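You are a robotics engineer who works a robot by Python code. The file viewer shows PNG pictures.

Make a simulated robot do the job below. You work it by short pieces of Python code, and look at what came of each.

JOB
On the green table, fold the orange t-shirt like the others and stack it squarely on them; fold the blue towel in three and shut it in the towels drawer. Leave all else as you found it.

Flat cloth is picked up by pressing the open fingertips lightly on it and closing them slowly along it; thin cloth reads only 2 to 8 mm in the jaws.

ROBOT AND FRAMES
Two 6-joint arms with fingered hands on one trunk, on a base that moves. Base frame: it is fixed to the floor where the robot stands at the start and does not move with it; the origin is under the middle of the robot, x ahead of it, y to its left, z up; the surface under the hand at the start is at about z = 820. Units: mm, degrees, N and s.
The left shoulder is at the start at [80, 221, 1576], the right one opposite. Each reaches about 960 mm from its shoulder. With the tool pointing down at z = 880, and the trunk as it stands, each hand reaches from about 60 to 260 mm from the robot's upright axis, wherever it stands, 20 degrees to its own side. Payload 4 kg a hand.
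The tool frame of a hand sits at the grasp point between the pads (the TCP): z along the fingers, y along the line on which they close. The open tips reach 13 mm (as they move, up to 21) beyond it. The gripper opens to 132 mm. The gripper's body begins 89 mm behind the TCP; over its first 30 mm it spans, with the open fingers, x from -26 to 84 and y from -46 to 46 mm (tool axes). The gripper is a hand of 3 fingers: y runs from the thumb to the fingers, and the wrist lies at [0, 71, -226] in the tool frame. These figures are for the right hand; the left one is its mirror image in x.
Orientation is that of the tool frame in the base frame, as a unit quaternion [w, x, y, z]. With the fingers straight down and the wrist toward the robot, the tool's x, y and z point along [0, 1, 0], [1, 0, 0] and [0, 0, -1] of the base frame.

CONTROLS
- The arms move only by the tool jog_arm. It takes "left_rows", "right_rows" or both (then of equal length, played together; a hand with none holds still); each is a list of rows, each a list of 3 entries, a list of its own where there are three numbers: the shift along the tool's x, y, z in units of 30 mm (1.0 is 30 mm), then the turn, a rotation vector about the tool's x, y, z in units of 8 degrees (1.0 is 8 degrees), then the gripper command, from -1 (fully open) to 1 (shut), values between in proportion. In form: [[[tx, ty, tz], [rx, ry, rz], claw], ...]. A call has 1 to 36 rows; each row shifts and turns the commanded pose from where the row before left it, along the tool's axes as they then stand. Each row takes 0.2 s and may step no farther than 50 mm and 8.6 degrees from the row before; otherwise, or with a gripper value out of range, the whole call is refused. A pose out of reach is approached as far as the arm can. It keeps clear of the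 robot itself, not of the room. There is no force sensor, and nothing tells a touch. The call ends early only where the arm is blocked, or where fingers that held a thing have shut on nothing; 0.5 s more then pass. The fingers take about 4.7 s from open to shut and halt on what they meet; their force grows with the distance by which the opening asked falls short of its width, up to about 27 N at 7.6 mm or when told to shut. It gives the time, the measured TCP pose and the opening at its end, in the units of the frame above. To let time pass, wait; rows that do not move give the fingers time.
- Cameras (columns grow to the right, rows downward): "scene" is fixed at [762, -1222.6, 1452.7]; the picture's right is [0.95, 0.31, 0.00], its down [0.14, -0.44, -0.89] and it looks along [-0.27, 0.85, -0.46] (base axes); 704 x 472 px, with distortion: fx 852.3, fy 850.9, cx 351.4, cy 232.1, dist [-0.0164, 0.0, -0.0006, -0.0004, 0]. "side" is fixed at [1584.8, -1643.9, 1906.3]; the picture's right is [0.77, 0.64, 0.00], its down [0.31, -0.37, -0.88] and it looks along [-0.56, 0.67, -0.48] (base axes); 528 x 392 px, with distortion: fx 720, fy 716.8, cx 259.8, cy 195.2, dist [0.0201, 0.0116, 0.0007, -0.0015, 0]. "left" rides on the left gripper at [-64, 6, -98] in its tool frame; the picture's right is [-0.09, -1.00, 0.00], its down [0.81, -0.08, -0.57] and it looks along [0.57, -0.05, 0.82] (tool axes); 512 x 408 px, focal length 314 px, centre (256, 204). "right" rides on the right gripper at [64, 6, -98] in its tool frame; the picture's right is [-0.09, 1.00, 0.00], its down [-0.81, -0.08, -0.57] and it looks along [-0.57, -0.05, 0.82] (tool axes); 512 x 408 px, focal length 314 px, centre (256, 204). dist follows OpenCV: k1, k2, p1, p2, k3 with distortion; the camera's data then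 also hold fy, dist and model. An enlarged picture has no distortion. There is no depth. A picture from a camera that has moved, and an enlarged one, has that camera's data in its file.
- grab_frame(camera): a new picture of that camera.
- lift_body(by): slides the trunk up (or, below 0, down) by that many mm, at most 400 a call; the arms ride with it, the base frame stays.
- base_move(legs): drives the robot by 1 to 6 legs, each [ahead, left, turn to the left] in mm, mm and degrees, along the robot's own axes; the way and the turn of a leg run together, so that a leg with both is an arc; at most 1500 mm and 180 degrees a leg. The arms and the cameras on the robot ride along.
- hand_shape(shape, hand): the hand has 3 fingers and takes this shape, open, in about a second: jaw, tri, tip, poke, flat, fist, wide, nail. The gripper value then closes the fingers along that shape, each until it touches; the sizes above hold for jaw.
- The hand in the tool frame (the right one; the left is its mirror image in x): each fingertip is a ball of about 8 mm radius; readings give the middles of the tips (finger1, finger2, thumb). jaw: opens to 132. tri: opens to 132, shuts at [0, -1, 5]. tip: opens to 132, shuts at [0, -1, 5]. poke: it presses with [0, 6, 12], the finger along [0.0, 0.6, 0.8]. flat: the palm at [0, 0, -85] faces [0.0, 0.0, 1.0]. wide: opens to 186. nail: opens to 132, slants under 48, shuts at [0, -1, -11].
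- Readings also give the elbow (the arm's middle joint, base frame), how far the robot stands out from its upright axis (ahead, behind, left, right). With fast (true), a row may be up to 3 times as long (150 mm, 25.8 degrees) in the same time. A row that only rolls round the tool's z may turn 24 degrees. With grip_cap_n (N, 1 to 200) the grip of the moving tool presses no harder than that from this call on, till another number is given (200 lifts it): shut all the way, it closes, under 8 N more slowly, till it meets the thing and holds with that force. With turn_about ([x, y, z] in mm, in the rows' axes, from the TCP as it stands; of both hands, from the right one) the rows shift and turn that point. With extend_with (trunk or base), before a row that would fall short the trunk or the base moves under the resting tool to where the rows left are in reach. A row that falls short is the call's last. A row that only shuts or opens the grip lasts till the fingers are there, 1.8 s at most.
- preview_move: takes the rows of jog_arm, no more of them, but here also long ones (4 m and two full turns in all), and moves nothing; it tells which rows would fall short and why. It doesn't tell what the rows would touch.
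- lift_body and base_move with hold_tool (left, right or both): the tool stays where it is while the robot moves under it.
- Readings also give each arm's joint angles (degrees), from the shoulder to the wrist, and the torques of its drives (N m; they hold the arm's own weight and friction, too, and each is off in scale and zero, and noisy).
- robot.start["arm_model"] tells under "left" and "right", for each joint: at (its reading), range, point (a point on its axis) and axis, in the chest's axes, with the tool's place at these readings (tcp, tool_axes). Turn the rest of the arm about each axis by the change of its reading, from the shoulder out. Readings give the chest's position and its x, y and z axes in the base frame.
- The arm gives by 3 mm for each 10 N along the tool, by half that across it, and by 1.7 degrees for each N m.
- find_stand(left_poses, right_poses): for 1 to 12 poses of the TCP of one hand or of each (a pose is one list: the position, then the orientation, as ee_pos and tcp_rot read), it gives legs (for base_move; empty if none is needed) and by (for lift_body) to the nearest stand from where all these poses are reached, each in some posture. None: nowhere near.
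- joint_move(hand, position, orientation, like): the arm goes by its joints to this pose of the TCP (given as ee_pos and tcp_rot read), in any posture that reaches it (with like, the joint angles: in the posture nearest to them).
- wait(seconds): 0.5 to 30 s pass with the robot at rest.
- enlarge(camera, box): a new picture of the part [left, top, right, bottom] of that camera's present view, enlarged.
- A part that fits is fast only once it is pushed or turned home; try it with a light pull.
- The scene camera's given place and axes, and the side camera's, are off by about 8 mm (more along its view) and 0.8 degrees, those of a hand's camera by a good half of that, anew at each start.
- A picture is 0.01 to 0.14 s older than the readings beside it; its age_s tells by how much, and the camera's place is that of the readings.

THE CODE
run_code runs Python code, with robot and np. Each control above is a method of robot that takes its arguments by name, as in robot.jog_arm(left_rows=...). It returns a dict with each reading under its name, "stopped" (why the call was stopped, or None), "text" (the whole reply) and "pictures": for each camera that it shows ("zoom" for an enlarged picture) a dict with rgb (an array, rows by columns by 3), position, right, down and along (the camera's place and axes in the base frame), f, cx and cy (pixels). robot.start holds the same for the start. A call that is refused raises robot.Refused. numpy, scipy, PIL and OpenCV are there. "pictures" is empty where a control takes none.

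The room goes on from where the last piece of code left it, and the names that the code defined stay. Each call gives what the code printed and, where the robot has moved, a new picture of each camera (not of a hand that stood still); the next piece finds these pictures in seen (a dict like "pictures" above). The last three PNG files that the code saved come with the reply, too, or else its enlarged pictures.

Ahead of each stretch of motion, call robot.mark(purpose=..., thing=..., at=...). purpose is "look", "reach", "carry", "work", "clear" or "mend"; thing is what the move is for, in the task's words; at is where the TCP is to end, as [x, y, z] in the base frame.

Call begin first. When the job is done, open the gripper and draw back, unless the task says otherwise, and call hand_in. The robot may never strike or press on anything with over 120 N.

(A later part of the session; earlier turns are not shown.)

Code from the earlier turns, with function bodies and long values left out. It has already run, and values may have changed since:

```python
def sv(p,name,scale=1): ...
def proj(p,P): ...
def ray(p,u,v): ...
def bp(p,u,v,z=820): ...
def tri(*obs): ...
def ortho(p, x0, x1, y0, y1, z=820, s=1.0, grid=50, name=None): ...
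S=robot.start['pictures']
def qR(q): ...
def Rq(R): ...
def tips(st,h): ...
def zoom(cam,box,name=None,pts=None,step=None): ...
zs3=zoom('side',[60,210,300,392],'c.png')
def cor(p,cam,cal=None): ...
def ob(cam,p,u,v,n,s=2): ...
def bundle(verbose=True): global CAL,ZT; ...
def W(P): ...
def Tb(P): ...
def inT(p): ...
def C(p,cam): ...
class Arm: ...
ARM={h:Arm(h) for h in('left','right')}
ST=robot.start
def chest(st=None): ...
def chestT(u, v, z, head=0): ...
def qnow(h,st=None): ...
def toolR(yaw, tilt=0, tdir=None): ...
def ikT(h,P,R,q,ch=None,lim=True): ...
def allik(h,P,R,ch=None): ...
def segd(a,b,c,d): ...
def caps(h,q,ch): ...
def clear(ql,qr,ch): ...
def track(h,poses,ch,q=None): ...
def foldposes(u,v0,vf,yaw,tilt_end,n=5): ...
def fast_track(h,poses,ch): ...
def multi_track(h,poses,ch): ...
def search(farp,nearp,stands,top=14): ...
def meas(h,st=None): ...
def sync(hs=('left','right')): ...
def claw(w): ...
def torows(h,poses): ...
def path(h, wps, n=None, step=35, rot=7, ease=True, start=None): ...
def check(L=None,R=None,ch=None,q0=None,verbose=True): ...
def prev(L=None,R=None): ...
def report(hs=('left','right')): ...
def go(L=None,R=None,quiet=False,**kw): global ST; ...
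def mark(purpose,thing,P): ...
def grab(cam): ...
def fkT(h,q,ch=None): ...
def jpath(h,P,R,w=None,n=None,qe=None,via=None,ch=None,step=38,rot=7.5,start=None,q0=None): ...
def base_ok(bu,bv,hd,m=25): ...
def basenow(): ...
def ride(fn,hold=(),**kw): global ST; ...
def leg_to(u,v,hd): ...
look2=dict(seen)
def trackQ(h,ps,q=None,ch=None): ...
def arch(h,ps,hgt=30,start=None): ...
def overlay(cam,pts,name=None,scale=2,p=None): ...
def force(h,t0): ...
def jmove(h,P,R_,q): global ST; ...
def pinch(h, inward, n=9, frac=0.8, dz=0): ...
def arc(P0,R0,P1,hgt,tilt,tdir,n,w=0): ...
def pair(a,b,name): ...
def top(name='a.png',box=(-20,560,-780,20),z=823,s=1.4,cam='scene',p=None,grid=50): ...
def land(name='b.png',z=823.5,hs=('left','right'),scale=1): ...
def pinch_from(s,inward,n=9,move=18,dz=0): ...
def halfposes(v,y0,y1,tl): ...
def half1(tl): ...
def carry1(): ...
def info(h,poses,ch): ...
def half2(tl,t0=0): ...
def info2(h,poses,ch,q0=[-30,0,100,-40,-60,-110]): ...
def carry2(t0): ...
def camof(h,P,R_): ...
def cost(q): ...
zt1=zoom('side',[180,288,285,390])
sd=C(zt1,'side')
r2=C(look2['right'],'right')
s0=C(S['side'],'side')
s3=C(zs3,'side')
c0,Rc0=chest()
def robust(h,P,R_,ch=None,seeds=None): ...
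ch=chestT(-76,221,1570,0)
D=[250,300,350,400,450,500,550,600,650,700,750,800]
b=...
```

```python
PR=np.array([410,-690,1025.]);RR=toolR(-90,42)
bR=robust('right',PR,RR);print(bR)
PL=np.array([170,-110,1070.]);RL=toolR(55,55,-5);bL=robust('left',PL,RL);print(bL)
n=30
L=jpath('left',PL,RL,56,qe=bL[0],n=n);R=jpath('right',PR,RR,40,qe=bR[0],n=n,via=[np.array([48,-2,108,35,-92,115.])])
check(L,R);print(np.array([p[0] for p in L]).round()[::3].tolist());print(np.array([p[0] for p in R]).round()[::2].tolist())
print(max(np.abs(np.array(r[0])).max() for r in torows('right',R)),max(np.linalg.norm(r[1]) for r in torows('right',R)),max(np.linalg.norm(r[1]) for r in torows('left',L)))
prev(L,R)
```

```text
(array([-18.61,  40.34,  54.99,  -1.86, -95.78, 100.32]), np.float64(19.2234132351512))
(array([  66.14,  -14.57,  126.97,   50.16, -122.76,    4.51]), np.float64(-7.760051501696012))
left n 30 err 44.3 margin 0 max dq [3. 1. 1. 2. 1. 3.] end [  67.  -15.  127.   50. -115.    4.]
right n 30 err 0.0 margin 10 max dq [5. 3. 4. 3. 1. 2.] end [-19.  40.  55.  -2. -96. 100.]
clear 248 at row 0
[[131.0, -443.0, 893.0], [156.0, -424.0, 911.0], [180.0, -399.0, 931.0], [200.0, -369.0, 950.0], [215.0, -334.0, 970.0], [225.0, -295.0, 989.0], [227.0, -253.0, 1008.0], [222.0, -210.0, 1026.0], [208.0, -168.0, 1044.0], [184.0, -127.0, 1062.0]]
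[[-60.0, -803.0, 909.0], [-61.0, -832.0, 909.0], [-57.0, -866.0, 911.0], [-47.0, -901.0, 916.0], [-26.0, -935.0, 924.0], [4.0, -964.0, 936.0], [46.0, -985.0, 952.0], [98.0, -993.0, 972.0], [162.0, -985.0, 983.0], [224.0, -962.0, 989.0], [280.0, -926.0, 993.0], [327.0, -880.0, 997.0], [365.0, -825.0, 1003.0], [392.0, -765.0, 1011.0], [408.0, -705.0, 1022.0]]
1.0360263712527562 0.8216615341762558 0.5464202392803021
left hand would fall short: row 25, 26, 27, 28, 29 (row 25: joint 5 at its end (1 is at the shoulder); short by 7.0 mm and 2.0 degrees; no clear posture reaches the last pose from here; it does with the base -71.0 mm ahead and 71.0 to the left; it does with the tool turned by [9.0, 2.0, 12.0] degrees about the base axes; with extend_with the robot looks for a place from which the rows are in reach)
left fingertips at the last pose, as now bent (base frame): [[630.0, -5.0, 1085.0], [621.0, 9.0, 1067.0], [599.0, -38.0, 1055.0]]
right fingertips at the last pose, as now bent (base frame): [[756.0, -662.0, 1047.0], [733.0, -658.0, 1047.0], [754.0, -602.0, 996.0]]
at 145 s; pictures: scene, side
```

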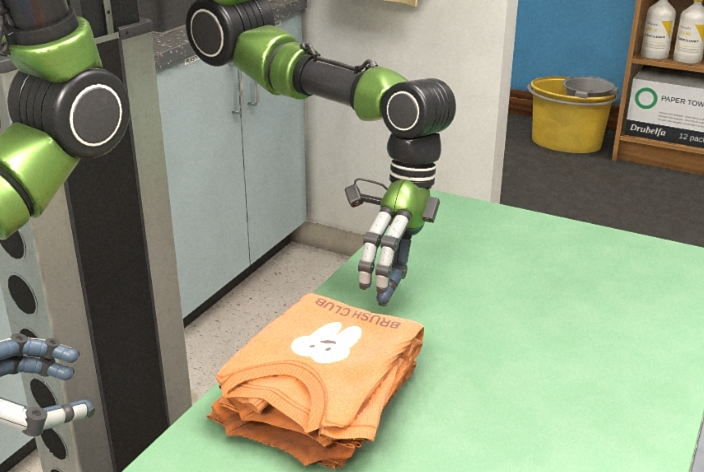

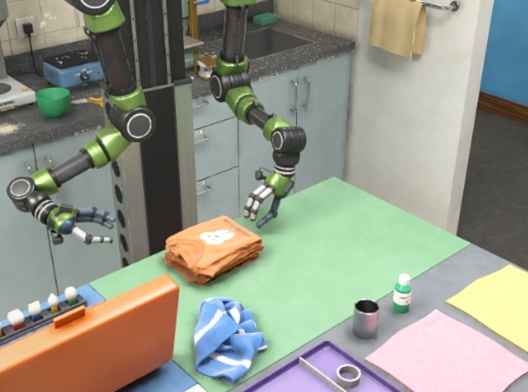

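```python
qp=np.array([22,-6,118,20,-82,45.]);PL,RL=fkT('left',qp);print(PL,RL[:,2])
n=25
L=jpath('left',PL,RL,56,qe=qp,n=n)
Rj=jpath('right',PR,RR,40,qe=bR[0],n=n,via=[np.array([48,-2,108,35,-92,115.])])
Rc=path('right',[([20,-830,965],None,None),([220,-815,1015],None,None),(PR,None,None)],n=n)
R=[(c[0],j[1],j[2]) for c,j in zip(Rc,Rj)]
check(L,R);print(trackQ('right',R).round()[::3]);print(np.array([p[0] for p in L]).round()[::3].tolist())
print(max(np.linalg.norm(r[1]) for r in torows('right',R)),max(np.linalg.norm(r[1]) for r in torows('left',L)))
prev(L,R)
```

```text
[ 353.33 -157.38 1056.86] [ 0.75  0.38 -0.54]
left n 25 err 0.2 margin 29 max dq [1. 1. 0. 0. 0. 5.] end [ 22.  -6. 118.  20. -82.  45.]
right n 25 err 0.0 margin 12 max dq [8. 4. 7. 5. 4. 4.] end [-19.  40.  55.  -2. -96. 100.]
clear 235 at row 4
[[  88.  -19.   94.   64. -103.  144.    0.]
 [  68.  -21.  112.   59.  -91.  146.    0.]
 [  45.  -19.  122.   45.  -82.  149.    0.]
 [  24.  -11.  122.   29.  -82.  148.    0.]
 [  10.   -1.  116.   18.  -87.  139.    0.]
 [   2.    9.  105.   13.  -93.  126.    0.]
 [  -5.   19.   91.    9.  -97.  116.    0.]
 [ -13.   30.   74.    3.  -98.  107.    0.]
 [ -19.   40.   55.   -2.  -96.  100.    0.]]
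[[136.0, -444.0, 893.0], [189.0, -430.0, 914.0], [239.0, -405.0, 937.0], [282.0, -370.0, 961.0], [316.0, -328.0, 985.0], [339.0, -282.0, 1007.0], [352.0, -235.0, 1027.0], [356.0, -190.0, 1045.0], [353.0, -157.0, 1057.0]]
0.9945119334369402 0.7499587042557638
every row is in reach
left fingertips at the last pose, as now bent (base frame): [[798.0, -79.0, 1075.0], [784.0, -66.0, 1061.0], [781.0, -113.0, 1037.0]]
right fingertips at the last pose, as now bent (base frame): [[757.0, -662.0, 1046.0], [733.0, -658.0, 1046.0], [755.0, -602.0, 996.0]]
at 145 s; pictures: scene, side
```

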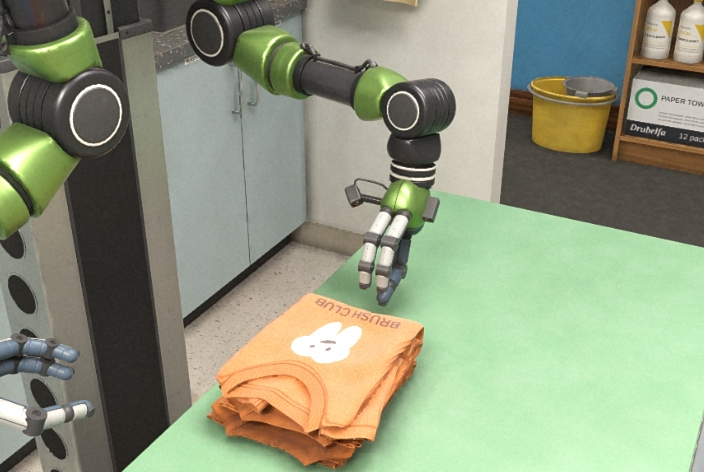

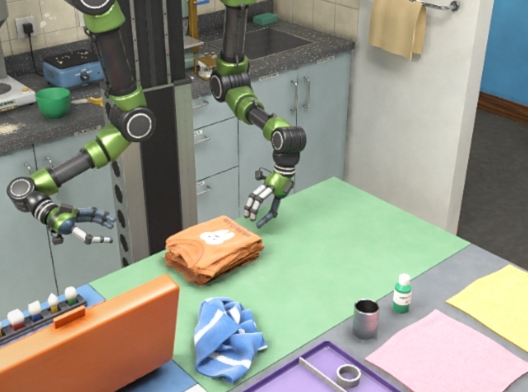

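```python
BOX={'lid':([350,-1400,820],[450,-903,1078]),'case':([120,-1400,820],[400,-910,860]),'rack':([28,-1300,820],[78,-925,895]),'stack':([36,-722,820],[235,-492,900]),'table':([0,-1500,780],[1200,0,821]),'cup':([548,-540,820],[618,-468,905]),'bottle':([565,-403,820],[612,-357,915])}
def room(h,ps,ch=None,q=None,skip=(),dz=0):
    ch=ch or chest();Q=trackQ(h,ps,q,ch);best={}
    for i,qq in enumerate(Q):
        for a,b,r in caps(h,qq[:6],ch):
            X=a+np.linspace(0,1,8)[:,None]*(b-a)+[0,0,dz]
            for k,(lo,hi) in BOX.items():
                if k in skip: continue
                d=np.linalg.norm(np.maximum(0,np.maximum(np.array(lo)-X,X-np.array(hi))),axis=1).min()-r
                if d<best.get(k,(1e9,))[0]: best[k]=(round(d),i)
    o={k:v for k,v in best.items() if v[0]<60};print(h,'room',o);return min(v[0] for v in best.values())
a=room('right',R);b=room('left',L);c=room('right',R[-1:],q=bR[0],dz=-100);room('left',L[-1:],q=qp,dz=-100)
assert min(a,b,c)>10
mark('reach','blue towel, top corner',[412,-770,868])
go(L,R)
ride(robot.lift_body,by=-100)
sv(grab('right'),'a.png',2.2)
```

```text
right room {}
left room {'stack': (26, 0), 'table': (49, 0)}
right room {}
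left room {}
left at [ 352.  -155.6 1055.1] off [-1.4  1.8 -1.8] rot off 0.2 w 55.4 q [ 23.  -7. 119.  20. -82.  44.] tipz [1081.4 1067.2 1030.4]
right at [ 411.4 -689.3 1024.2] off [ 1.4  0.7 -0.8] rot off 0.1 w 39.4 q [-19.  40.  57.  -2. -96. 101.] tipz [1038.6 1038.6 1000.5]
base [-239.8 -476.5   -8.2] chest [147.5, -308.5, 1405.4]
left at [ 352.1 -155.9  955.4] off [0. 0. 0.] rot off 0.0 w 55.4 q [ 23.  -7. 119.  21. -82.  44.] tipz [981.8 967.5 930.6]
right at [ 411.3 -689.3  925.1] off [0. 0. 0.] rot off 0.0 w 39.4 q [-19.  40.  57.  -2. -97. 101.] tipz [939.5 939.6 901.4]
at 153 s; pictures: scene, right, left, side, a.png
```

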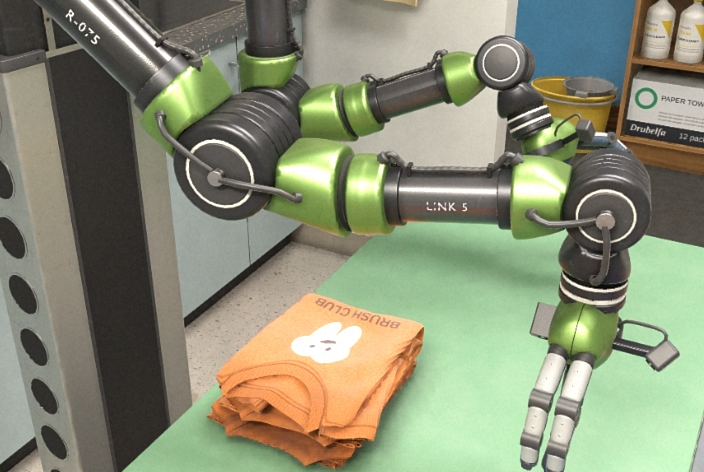

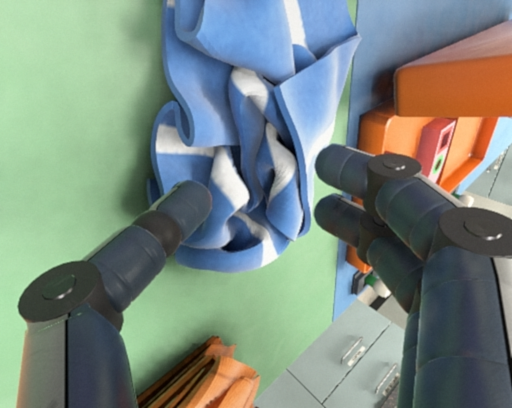

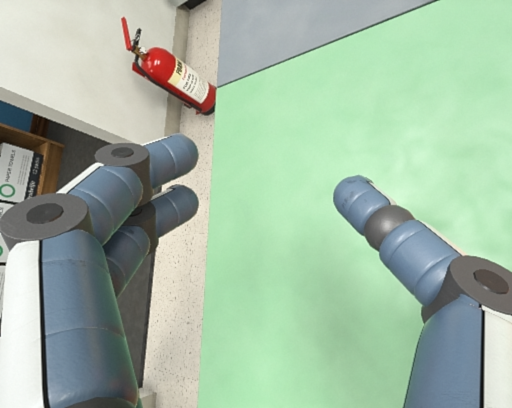

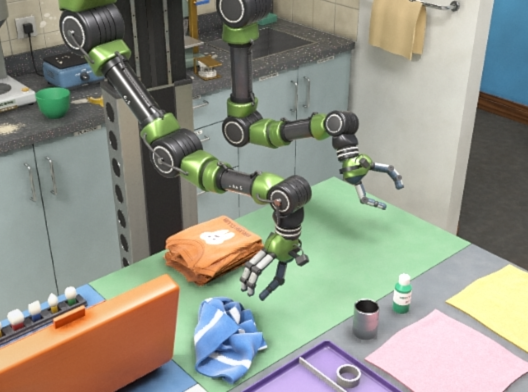

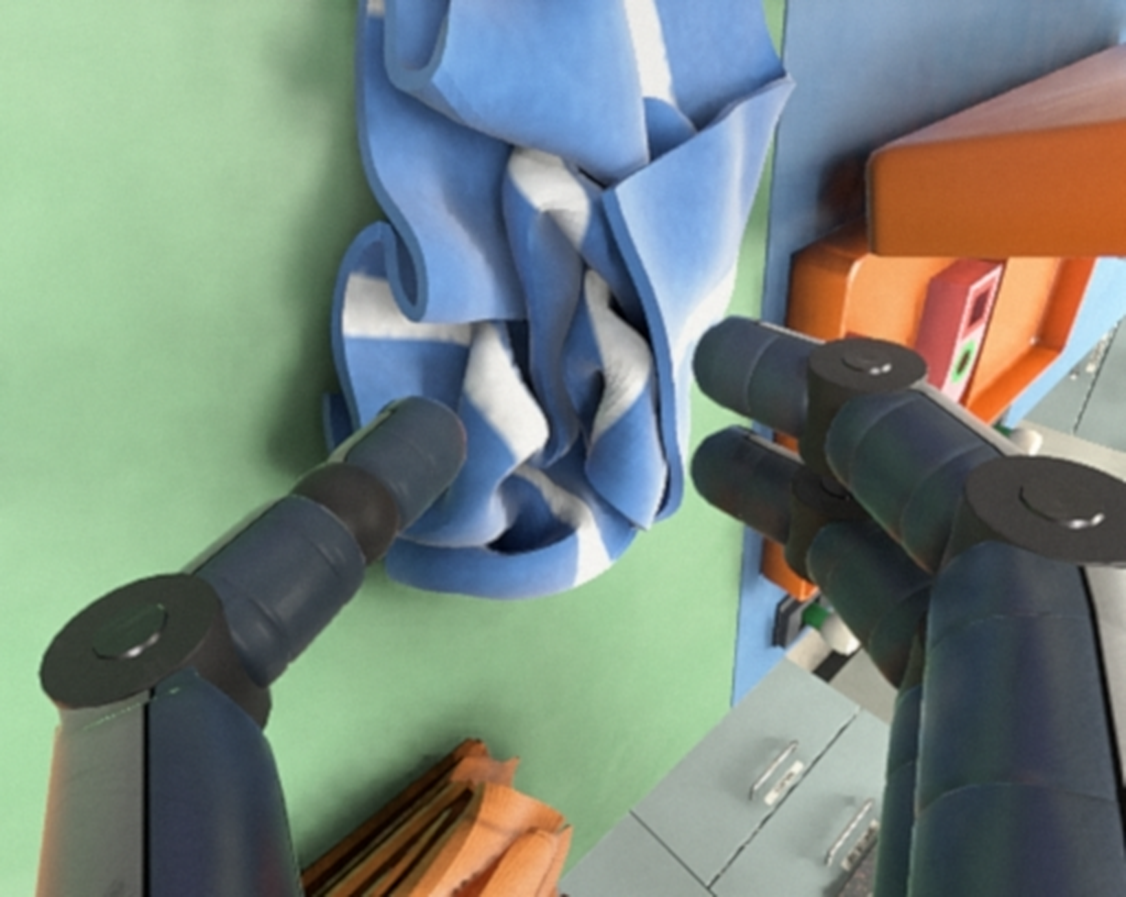

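```python
zc=zoom('right',[210,30,370,180]);sv(zc,'a.png',2.2)
r3=C(grab('right'),'right');k=2.2
for n,a,b in(('C1',(608,192),(695,370)),('stripe',(672,372),(555,228)),('white ridge',(535,160),(720,392)),('far fold tip',(415,85),(903,410)),('mid fold tip',(412,315),(805,293))):
    print(n,tri((r3,a[0]/k,a[1]/k),(sd,b[0]/2.4,b[1]/2.4)))
print(tri((r3,608/k,192/k),(sd,695/2.4,370/2.4),(r2,483,82.4)))
print('A bend',tri((r3,790/k,80/k),(sd,298/2.4,720/2.4)))
print('white ridge2',tri((r3,545/k,175/k),(r2,610/5+340,285/5+30)))
```

```text
C1 (array([ 429.18, -756.74,  867.24]), [0.6, 0.6])
stripe (array([ 380.05, -760.98,  884.53]), [0.6, 0.6])
white ridge (array([ 433.82, -747.57,  854.17]), [5.8, 5.8])
far fold tip (array([ 459.87, -715.52,  850.97]), [1.6, 1.6])
mid fold tip (array([ 408.03, -702.72,  848.37]), [1.5, 1.5])
(array([ 429.93, -756.67,  868.49]), [1.1, 1.0, 1.1])
A bend (array([ 435.6 , -883.14,  837.18]), [0.1, 0.1])
white ridge2 (array([ 433.94, -749.45,  851.92]), [1.2, 1.2])
at 153 s; pictures: a.png
```

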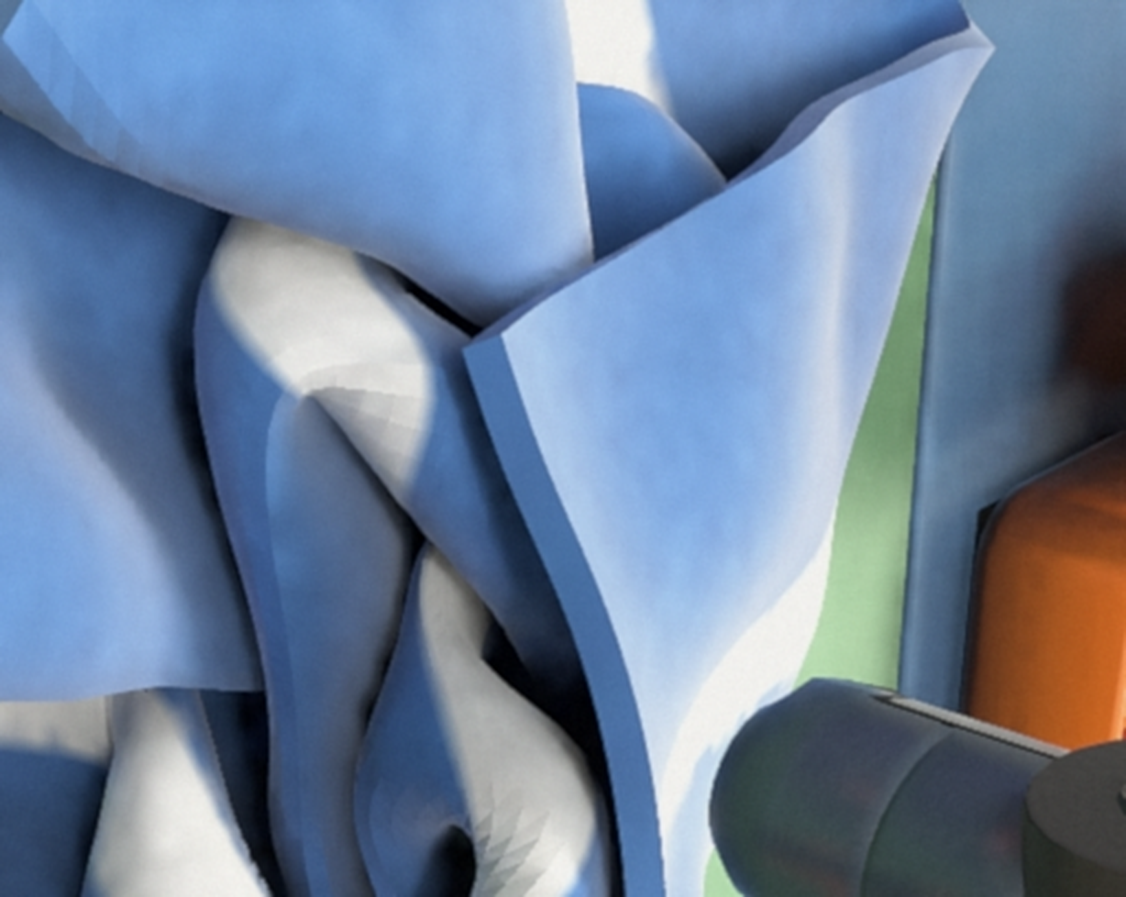

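```python
Rg=toolR(-90,50);off=Rg@np.array([0,-25,4.]);print(off)
th=lambda p:np.array(p,float)-off
R=path('right',[(th([413,-722,872]),Rg,32),(th([413,-745,861]),Rg,32),(th([412,-779,860]),Rg,32)],step=13)
check(R=R);room('right',R)
go(R=R)
sv(grab('right'),'a.png',2.2);zb=zoom('side',[180,270,285,370]);sv(zb,'b.png',1.8)
```

```text
[ -0.    13.01 -21.72]
right n 12 err 0.2 margin 20 max dq [1. 1. 2. 2. 1. 1.] end [-12.  39.  47. -10. -87.  94.]
clear 302 at row 0
right room {'table': (37, 9)}
right at [ 410.7 -793.   882.4] off [-1.3 -1.   0.7] rot off 0.3 w 31.4 q [-12.  38.  49. -10. -88.  94.] tipz [897.8 898.  860.7]
at 156 s; pictures: scene, right, side, a.png, b.png
```

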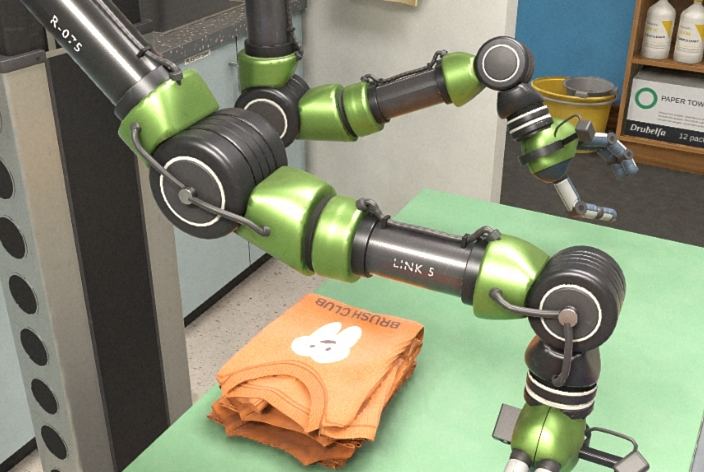

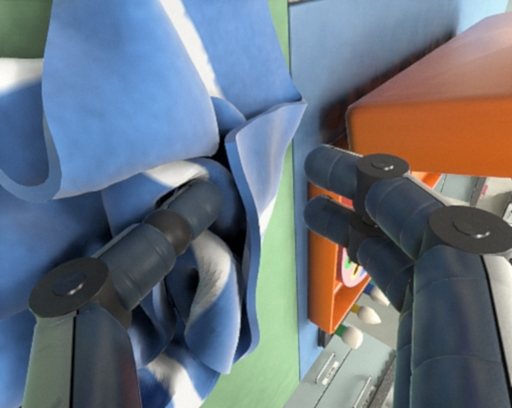

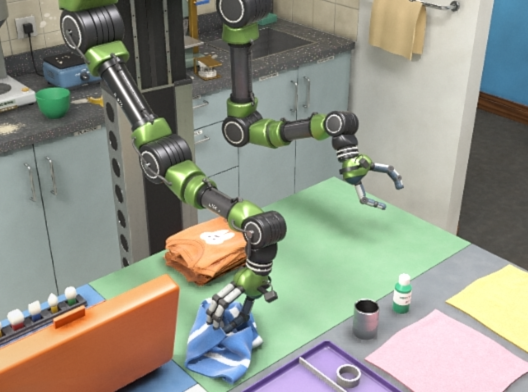

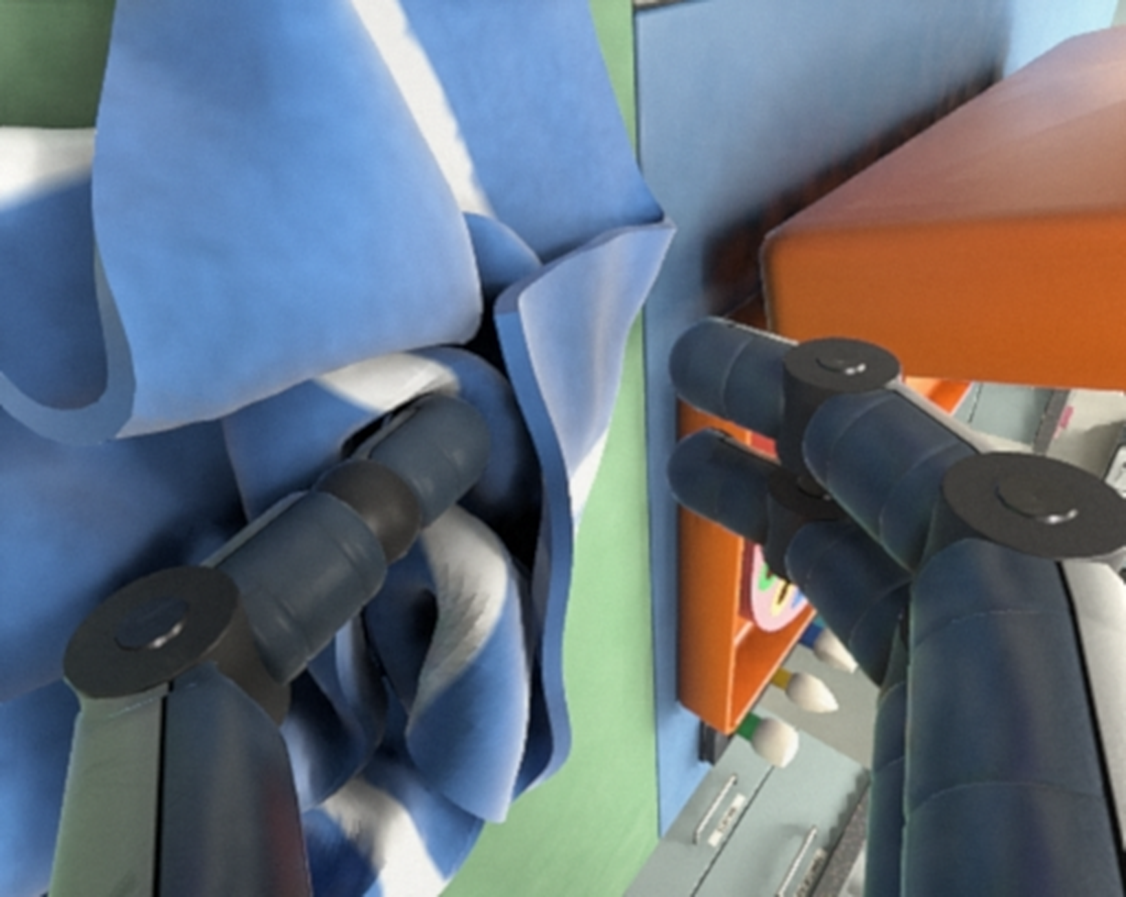

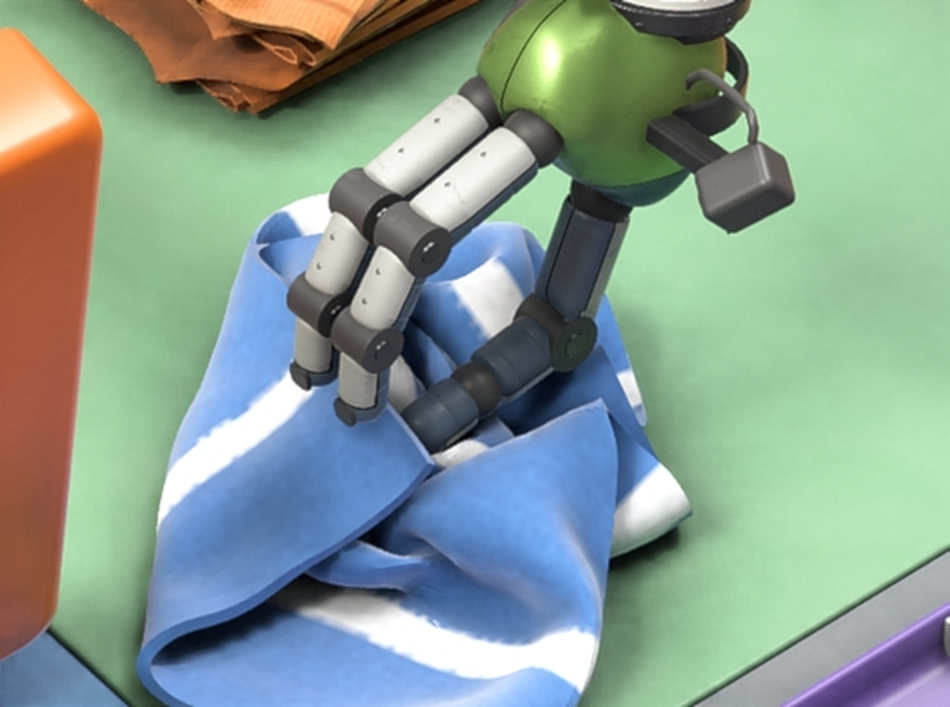

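```python
r3=C(grab('right'),'right');sd2=C(zb,'side')
X=tri((r3,508/2.2,305/2.2),(sd2,433/1.8,467/1.8));print(X)
X2=tri((r3,575/2.2,500/2.2),(sd2,330/1.8,395/1.8));print(X2)
print(tri((r3,672/2.2,228/2.2),(sd2,143/1.8,668/1.8)))
print(Tb(tips(ST,'right')))
P,R_=meas('right');print('C1 in tool',(X[0]-P)@R_)
```

```text
(array([ 432.28, -795.67,  868.08]), [0.2, 0.2])
(array([ 387.27, -801.36,  872.76]), [0.6, 0.6])
(array([ 412.19, -895.73,  834.59]), [2.0, 2.0])
[[ 423.17 -811.1   897.77]
 [ 398.37 -812.47  898.  ]
 [ 410.57 -780.14  860.67]]
C1 in tool [21.57 -9.3  11.18]
at 156 s; pictures: none, as the robot has not moved
```

```python
def tf(T_,F_,yaw,w=None):
    T_=np.array(T_,float);F_=np.array(F_,float);d=F_-T_;tl=np.degrees(np.arcsin(d[2]/np.linalg.norm(d)));R_=toolR(yaw,tl)
    return ((T_+F_)/2-4.5*R_[:,2],R_,np.linalg.norm(d)-17 if w is None else w)
K=[tf([412,-780,861],[412,-827,888],-90),tf([412,-779,859],[412,-829,873],-90)]
R=path('right',K,n=8)
R+=path('right',[tf([412,-782,858],[412,-812,873],-90),tf([412,-786,859],[412,-799,871],-90,0)],n=10,ease=False,start=R[-1]);R+=[R[-1]]*2
check(R=R);room('right',R)
go(R=R);print(ST['right_fingertips'])
sv(grab('right'),'a.png',2.2);zb=zoom('side',[180,270,285,370]);sv(zb,'b.png',1.8)
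```

```text
right n 20 err 0.0 margin 21 max dq [2. 1. 2. 5. 1. 2.] end [-10.  39.  48.  -3. -87.  92.]
clear 316 at row 0
right room {'lid': (45, 7), 'table': (25, 19)}
right at [ 411.  -789.7  868.9] off [-1.  -0.2  0.6] rot off 0.2 w 7.0 q [-10.  38.  50.  -3. -88.  92.] tipz [870.6 870.4 864.7]
[[12.9, 5.6, 2.9], [-12.4, 5.6, 3.0], [0.5, -6.3, -0.1]]
at 161 s; pictures: scene, right, side, a.png, b.png
```

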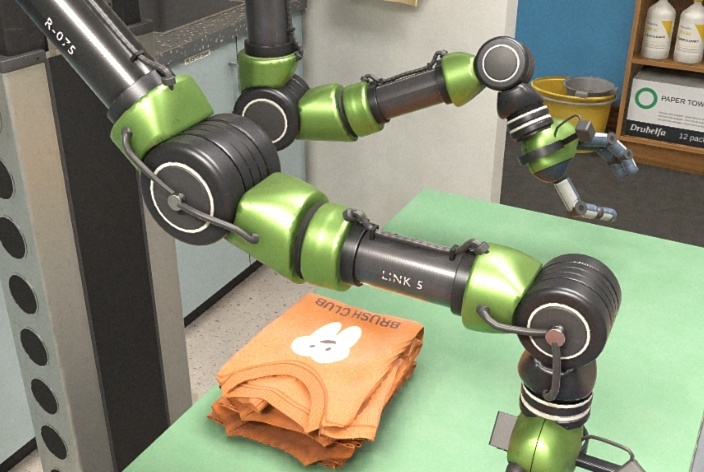

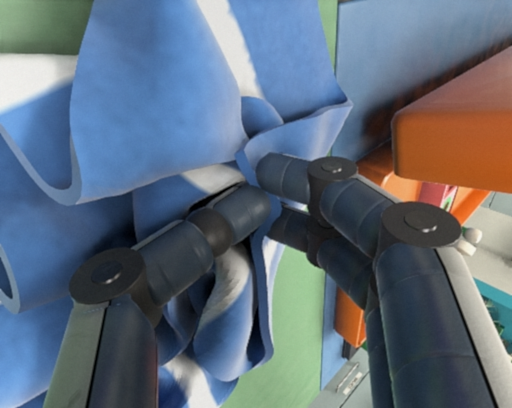

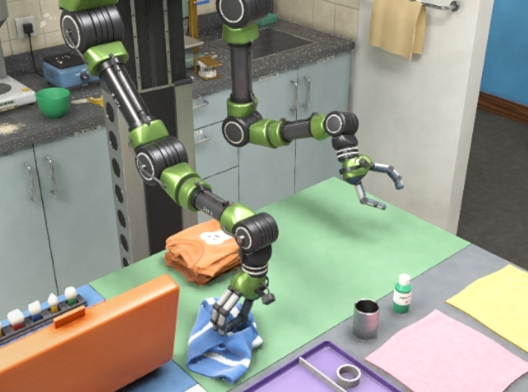

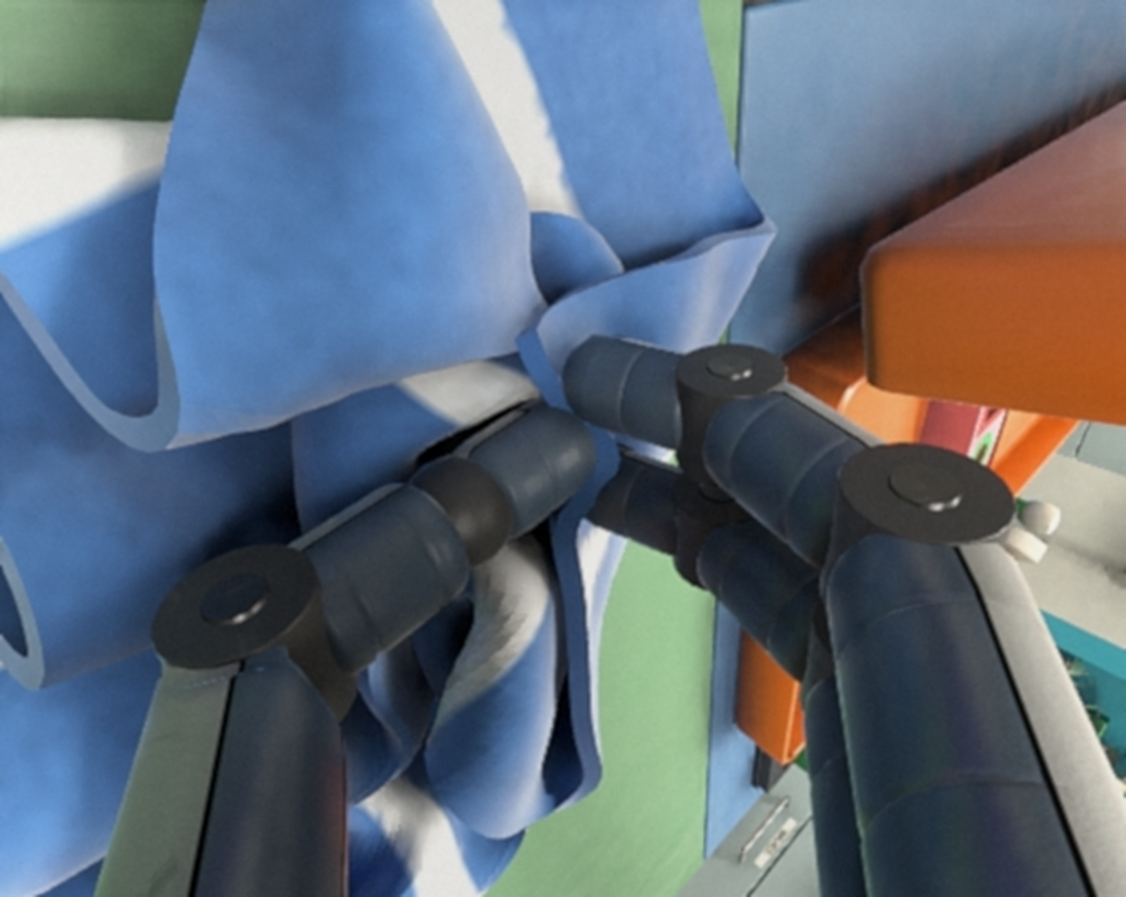

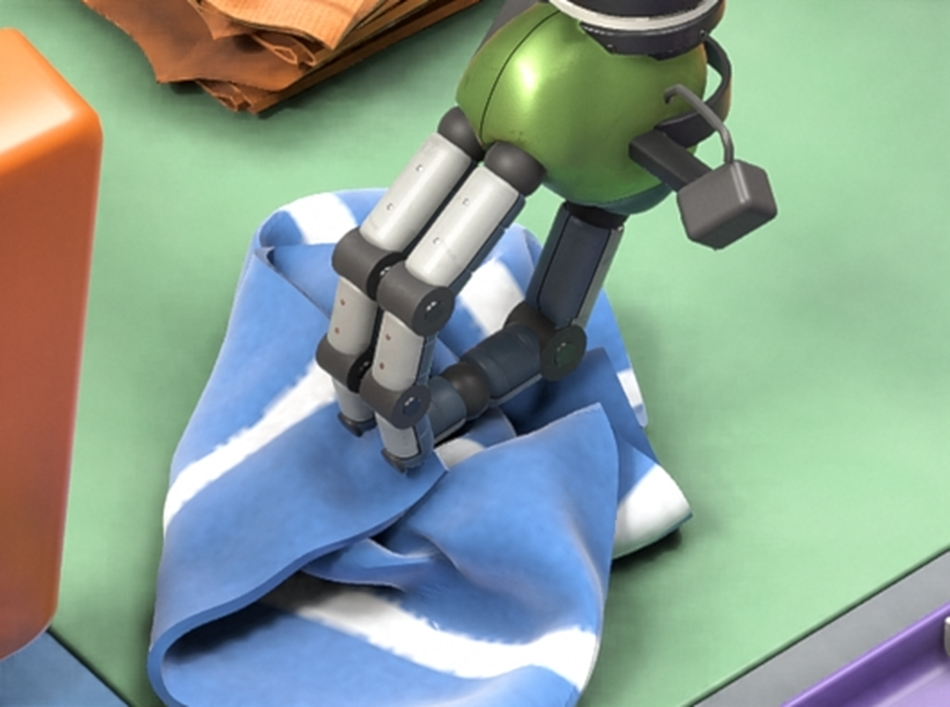

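```python
r3=C(grab('right'),'right');sd2=C(zb,'side')
X=tri((r3,528/2.2,335/2.2),(sd2,445/1.8,466/1.8));print(X)
P,R_=meas('right');print('C1 in tool',(X[0]-P)@R_)
zc=zoom('right',[215,135,315,260]);sv(zc,'a.png',2)
```

```text
(array([ 429.47, -788.32,  862.08]), [0.7, 0.7])
C1 in tool [18.46 -5.67  4.14]
at 161 s; pictures: a.png
```

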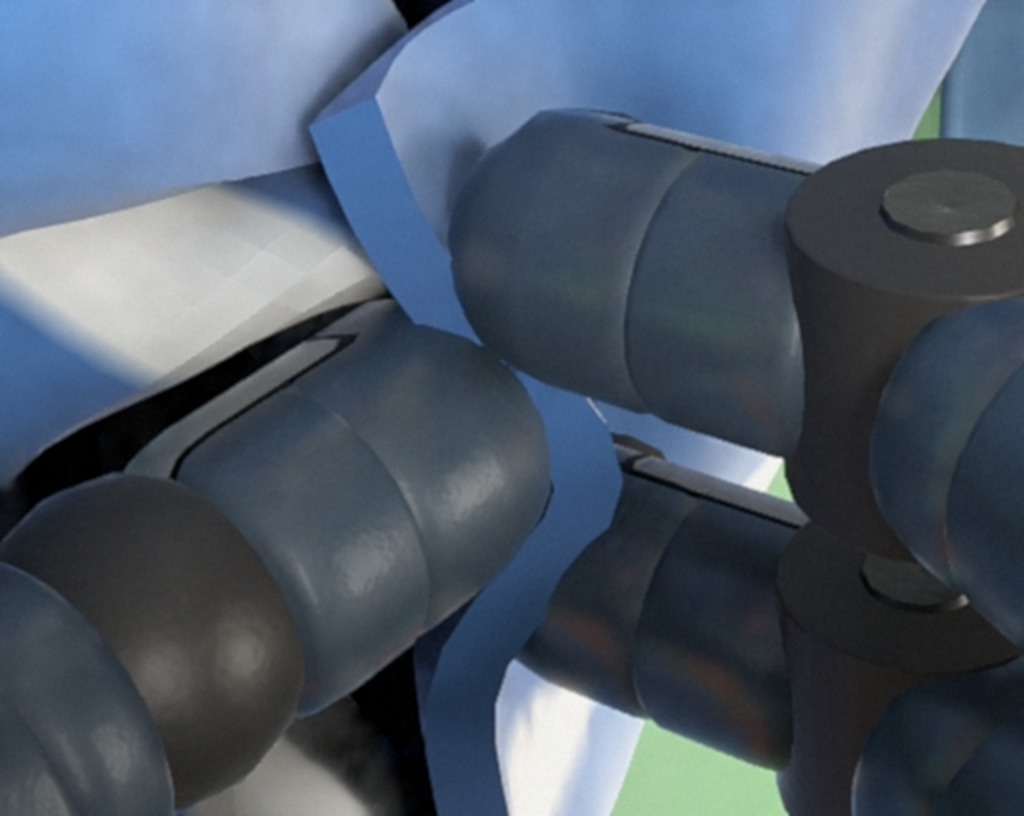

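```python
R=path('right',[([411,-783,900],toolR(-90,36),0),([408,-760,1010],toolR(-88,36),0)],step=14)
check(R=R)
mark('carry','blue towel, to the free part of the table',[300,-350,1300])
go(R=R)
zc=zoom('right',[215,135,315,260]);zb=zoom('side',[170,230,300,390]);pair(zc,zb,'a.png')
```

```text
right n 13 err 0.2 margin 3 max dq [1. 1. 3. 3. 3. 1.] end [ -10.   39.   73.    4. -112.   91.]
clear 319 at row 13
right at [ 406.9 -760.4 1010.3] off [-1.1 -0.4  0.3] rot off 0.2 w 7.0 q [ -10.   39.   74.    4. -113.   92.] tipz [1011.3 1011.2 1006.7]
at 164 s; pictures: scene, right, side, a.png
```

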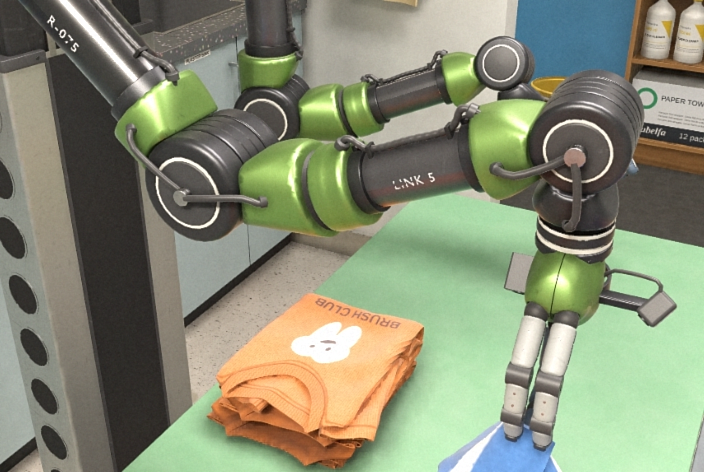

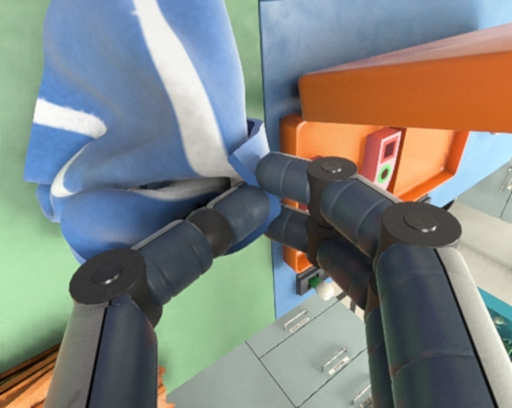

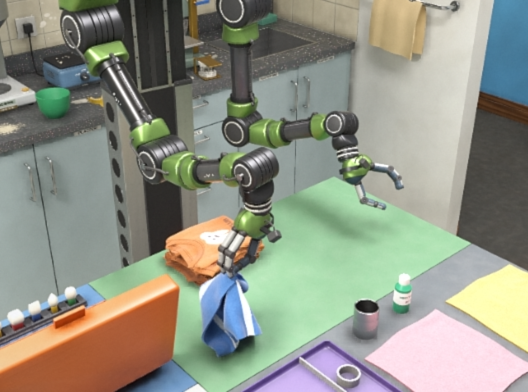

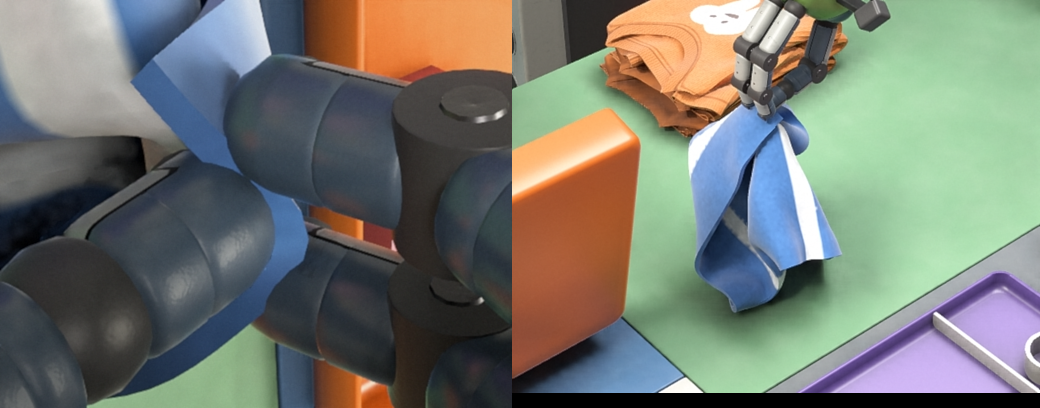

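```python
zb=zoom('side',[185,250,275,365]);sv(zb,'a.png',2.4)
zc=zoom('right',[20,0,300,280]);sv(zc,'b.png',2.2)
za=zoom('scene',[430,390,590,472]);sv(za,'c.png')
```

```text
at 165 s; pictures: a.png, b.png, c.png
```

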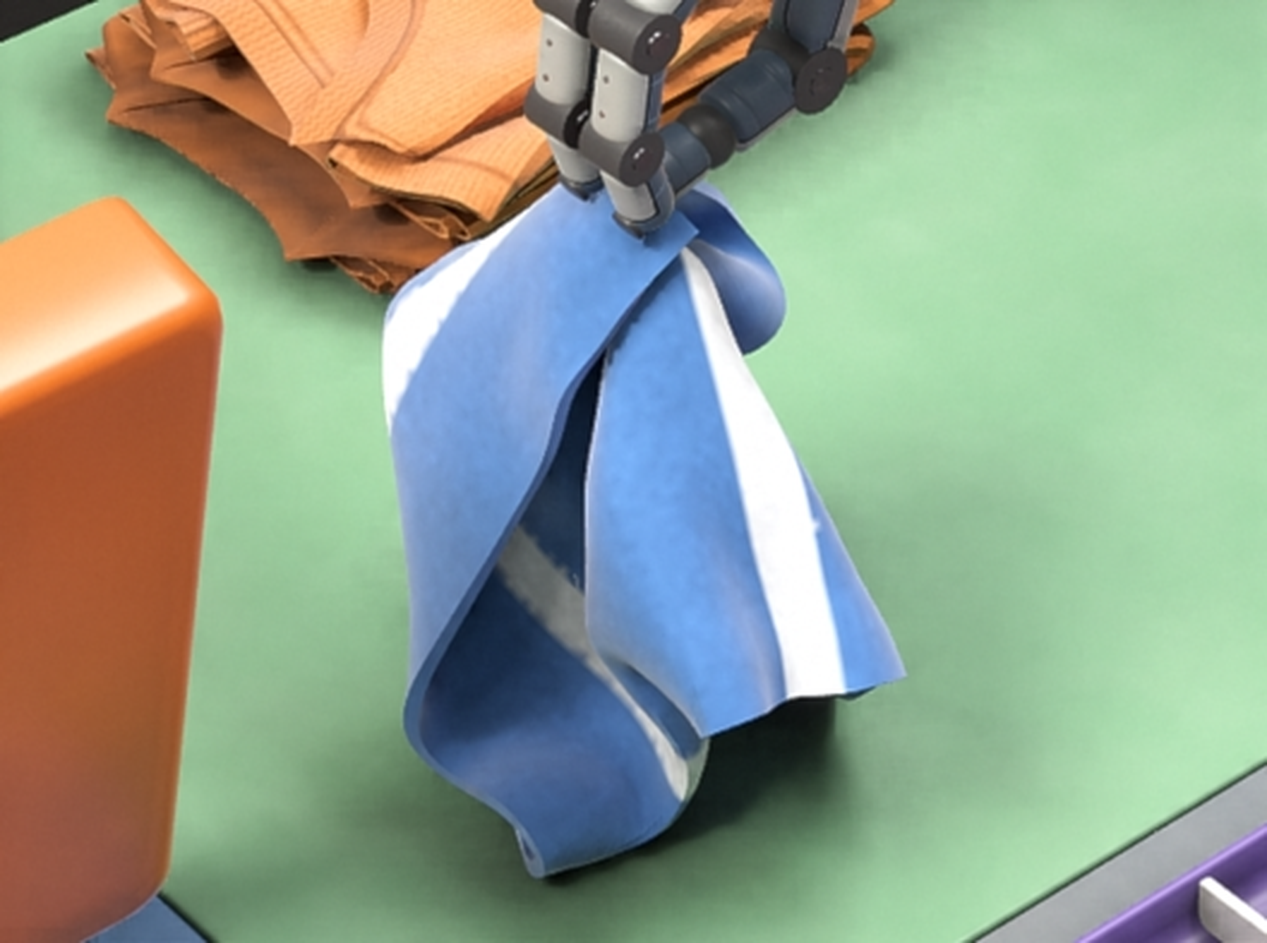

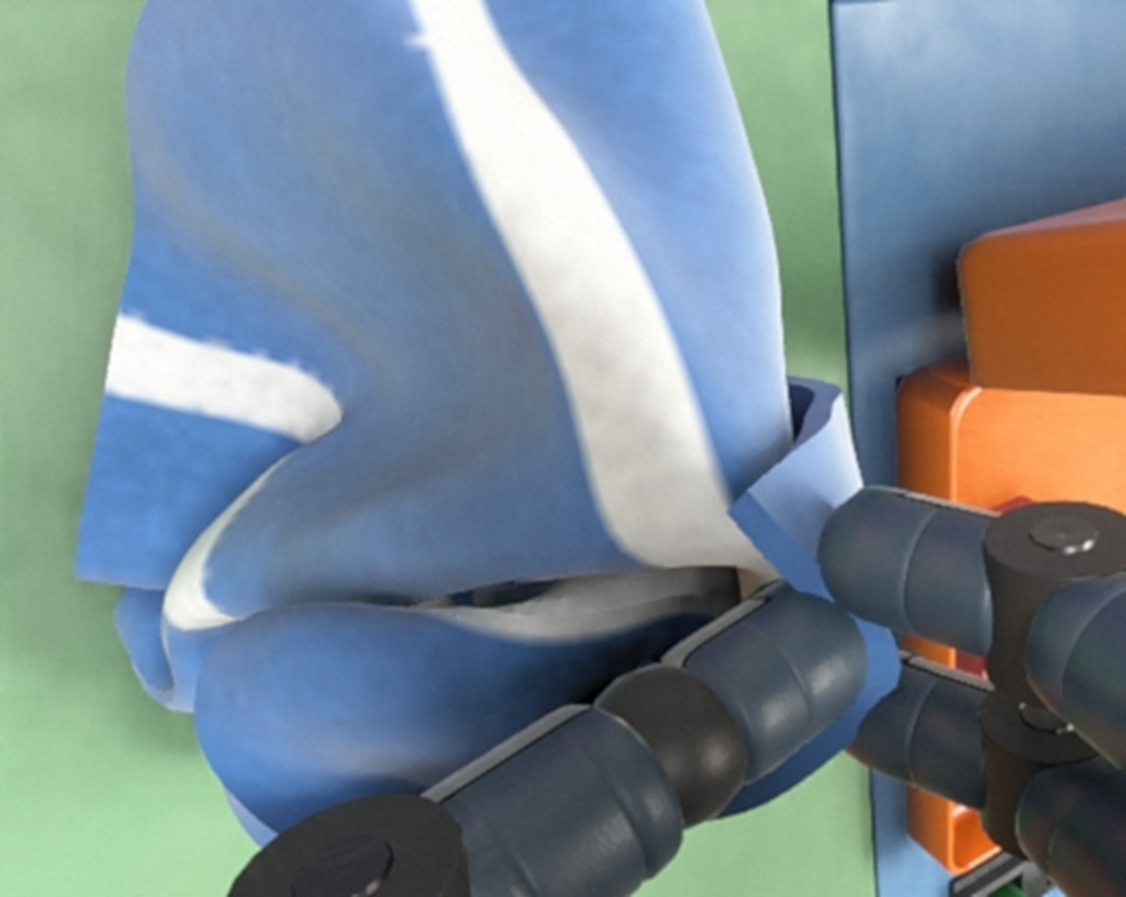

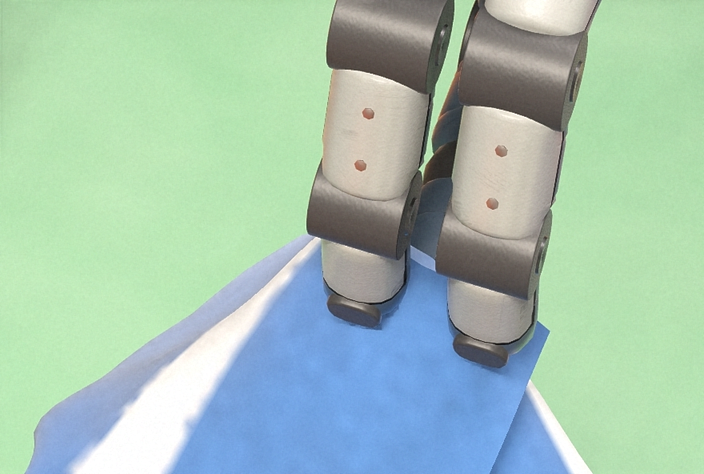

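```python
ride(robot.lift_body,by=165)
R=path('right',[([385,-640,1180],toolR(-72,48),0),([330,-470,1185],toolR(-50,60),0)],step=24,rot=5)
check(R=R);t=robot.preview_move(right_rows=torows('right',R))['text'];print(t)
assert 'every row' in t
go(R=R)
za=zoom('scene',[420,60,704,420]);zb=zoom('side',[250,110,400,310]);pair(za,zb,'a.png')
```

```text
base [-239.8 -476.5   -8.2] chest [147.7, -308.9, 1569.7]
left at [ 352.4 -156.2 1118.8] off [0. 0. 0.] rot off 0.0 w 55.4 q [ 23.  -7. 119.  21. -82.  44.] tipz [1145.1 1130.9 1094. ]
right at [ 406.3 -760.4 1174.2] off [0. 0. 0.] rot off 0.0 w 7.0 q [ -10.   39.   74.    4. -113.   92.] tipz [1175.2 1175.1 1170.6]
right n 16 err 0.1 margin 1 max dq [3. 1. 1. 2. 0. 1.] end [ -48.   30.   83.  -21. -111.   82.]
clear 81 at row 16
every row is in reach
right fingertips at the last pose, as now bent (base frame): [[720.0, -397.0, 1190.0], [699.0, -409.0, 1189.0], [705.0, -396.0, 1181.0]]
right at [ 328.3 -470.3 1185.9] off [-1.7 -0.3  0.9] rot off 0.3 w 6.7 q [ -49.   30.   84.  -22. -112.   82.] tipz [1189.3 1189.3 1181.3]
at 172 s; pictures: scene, right, left, side, a.png
```

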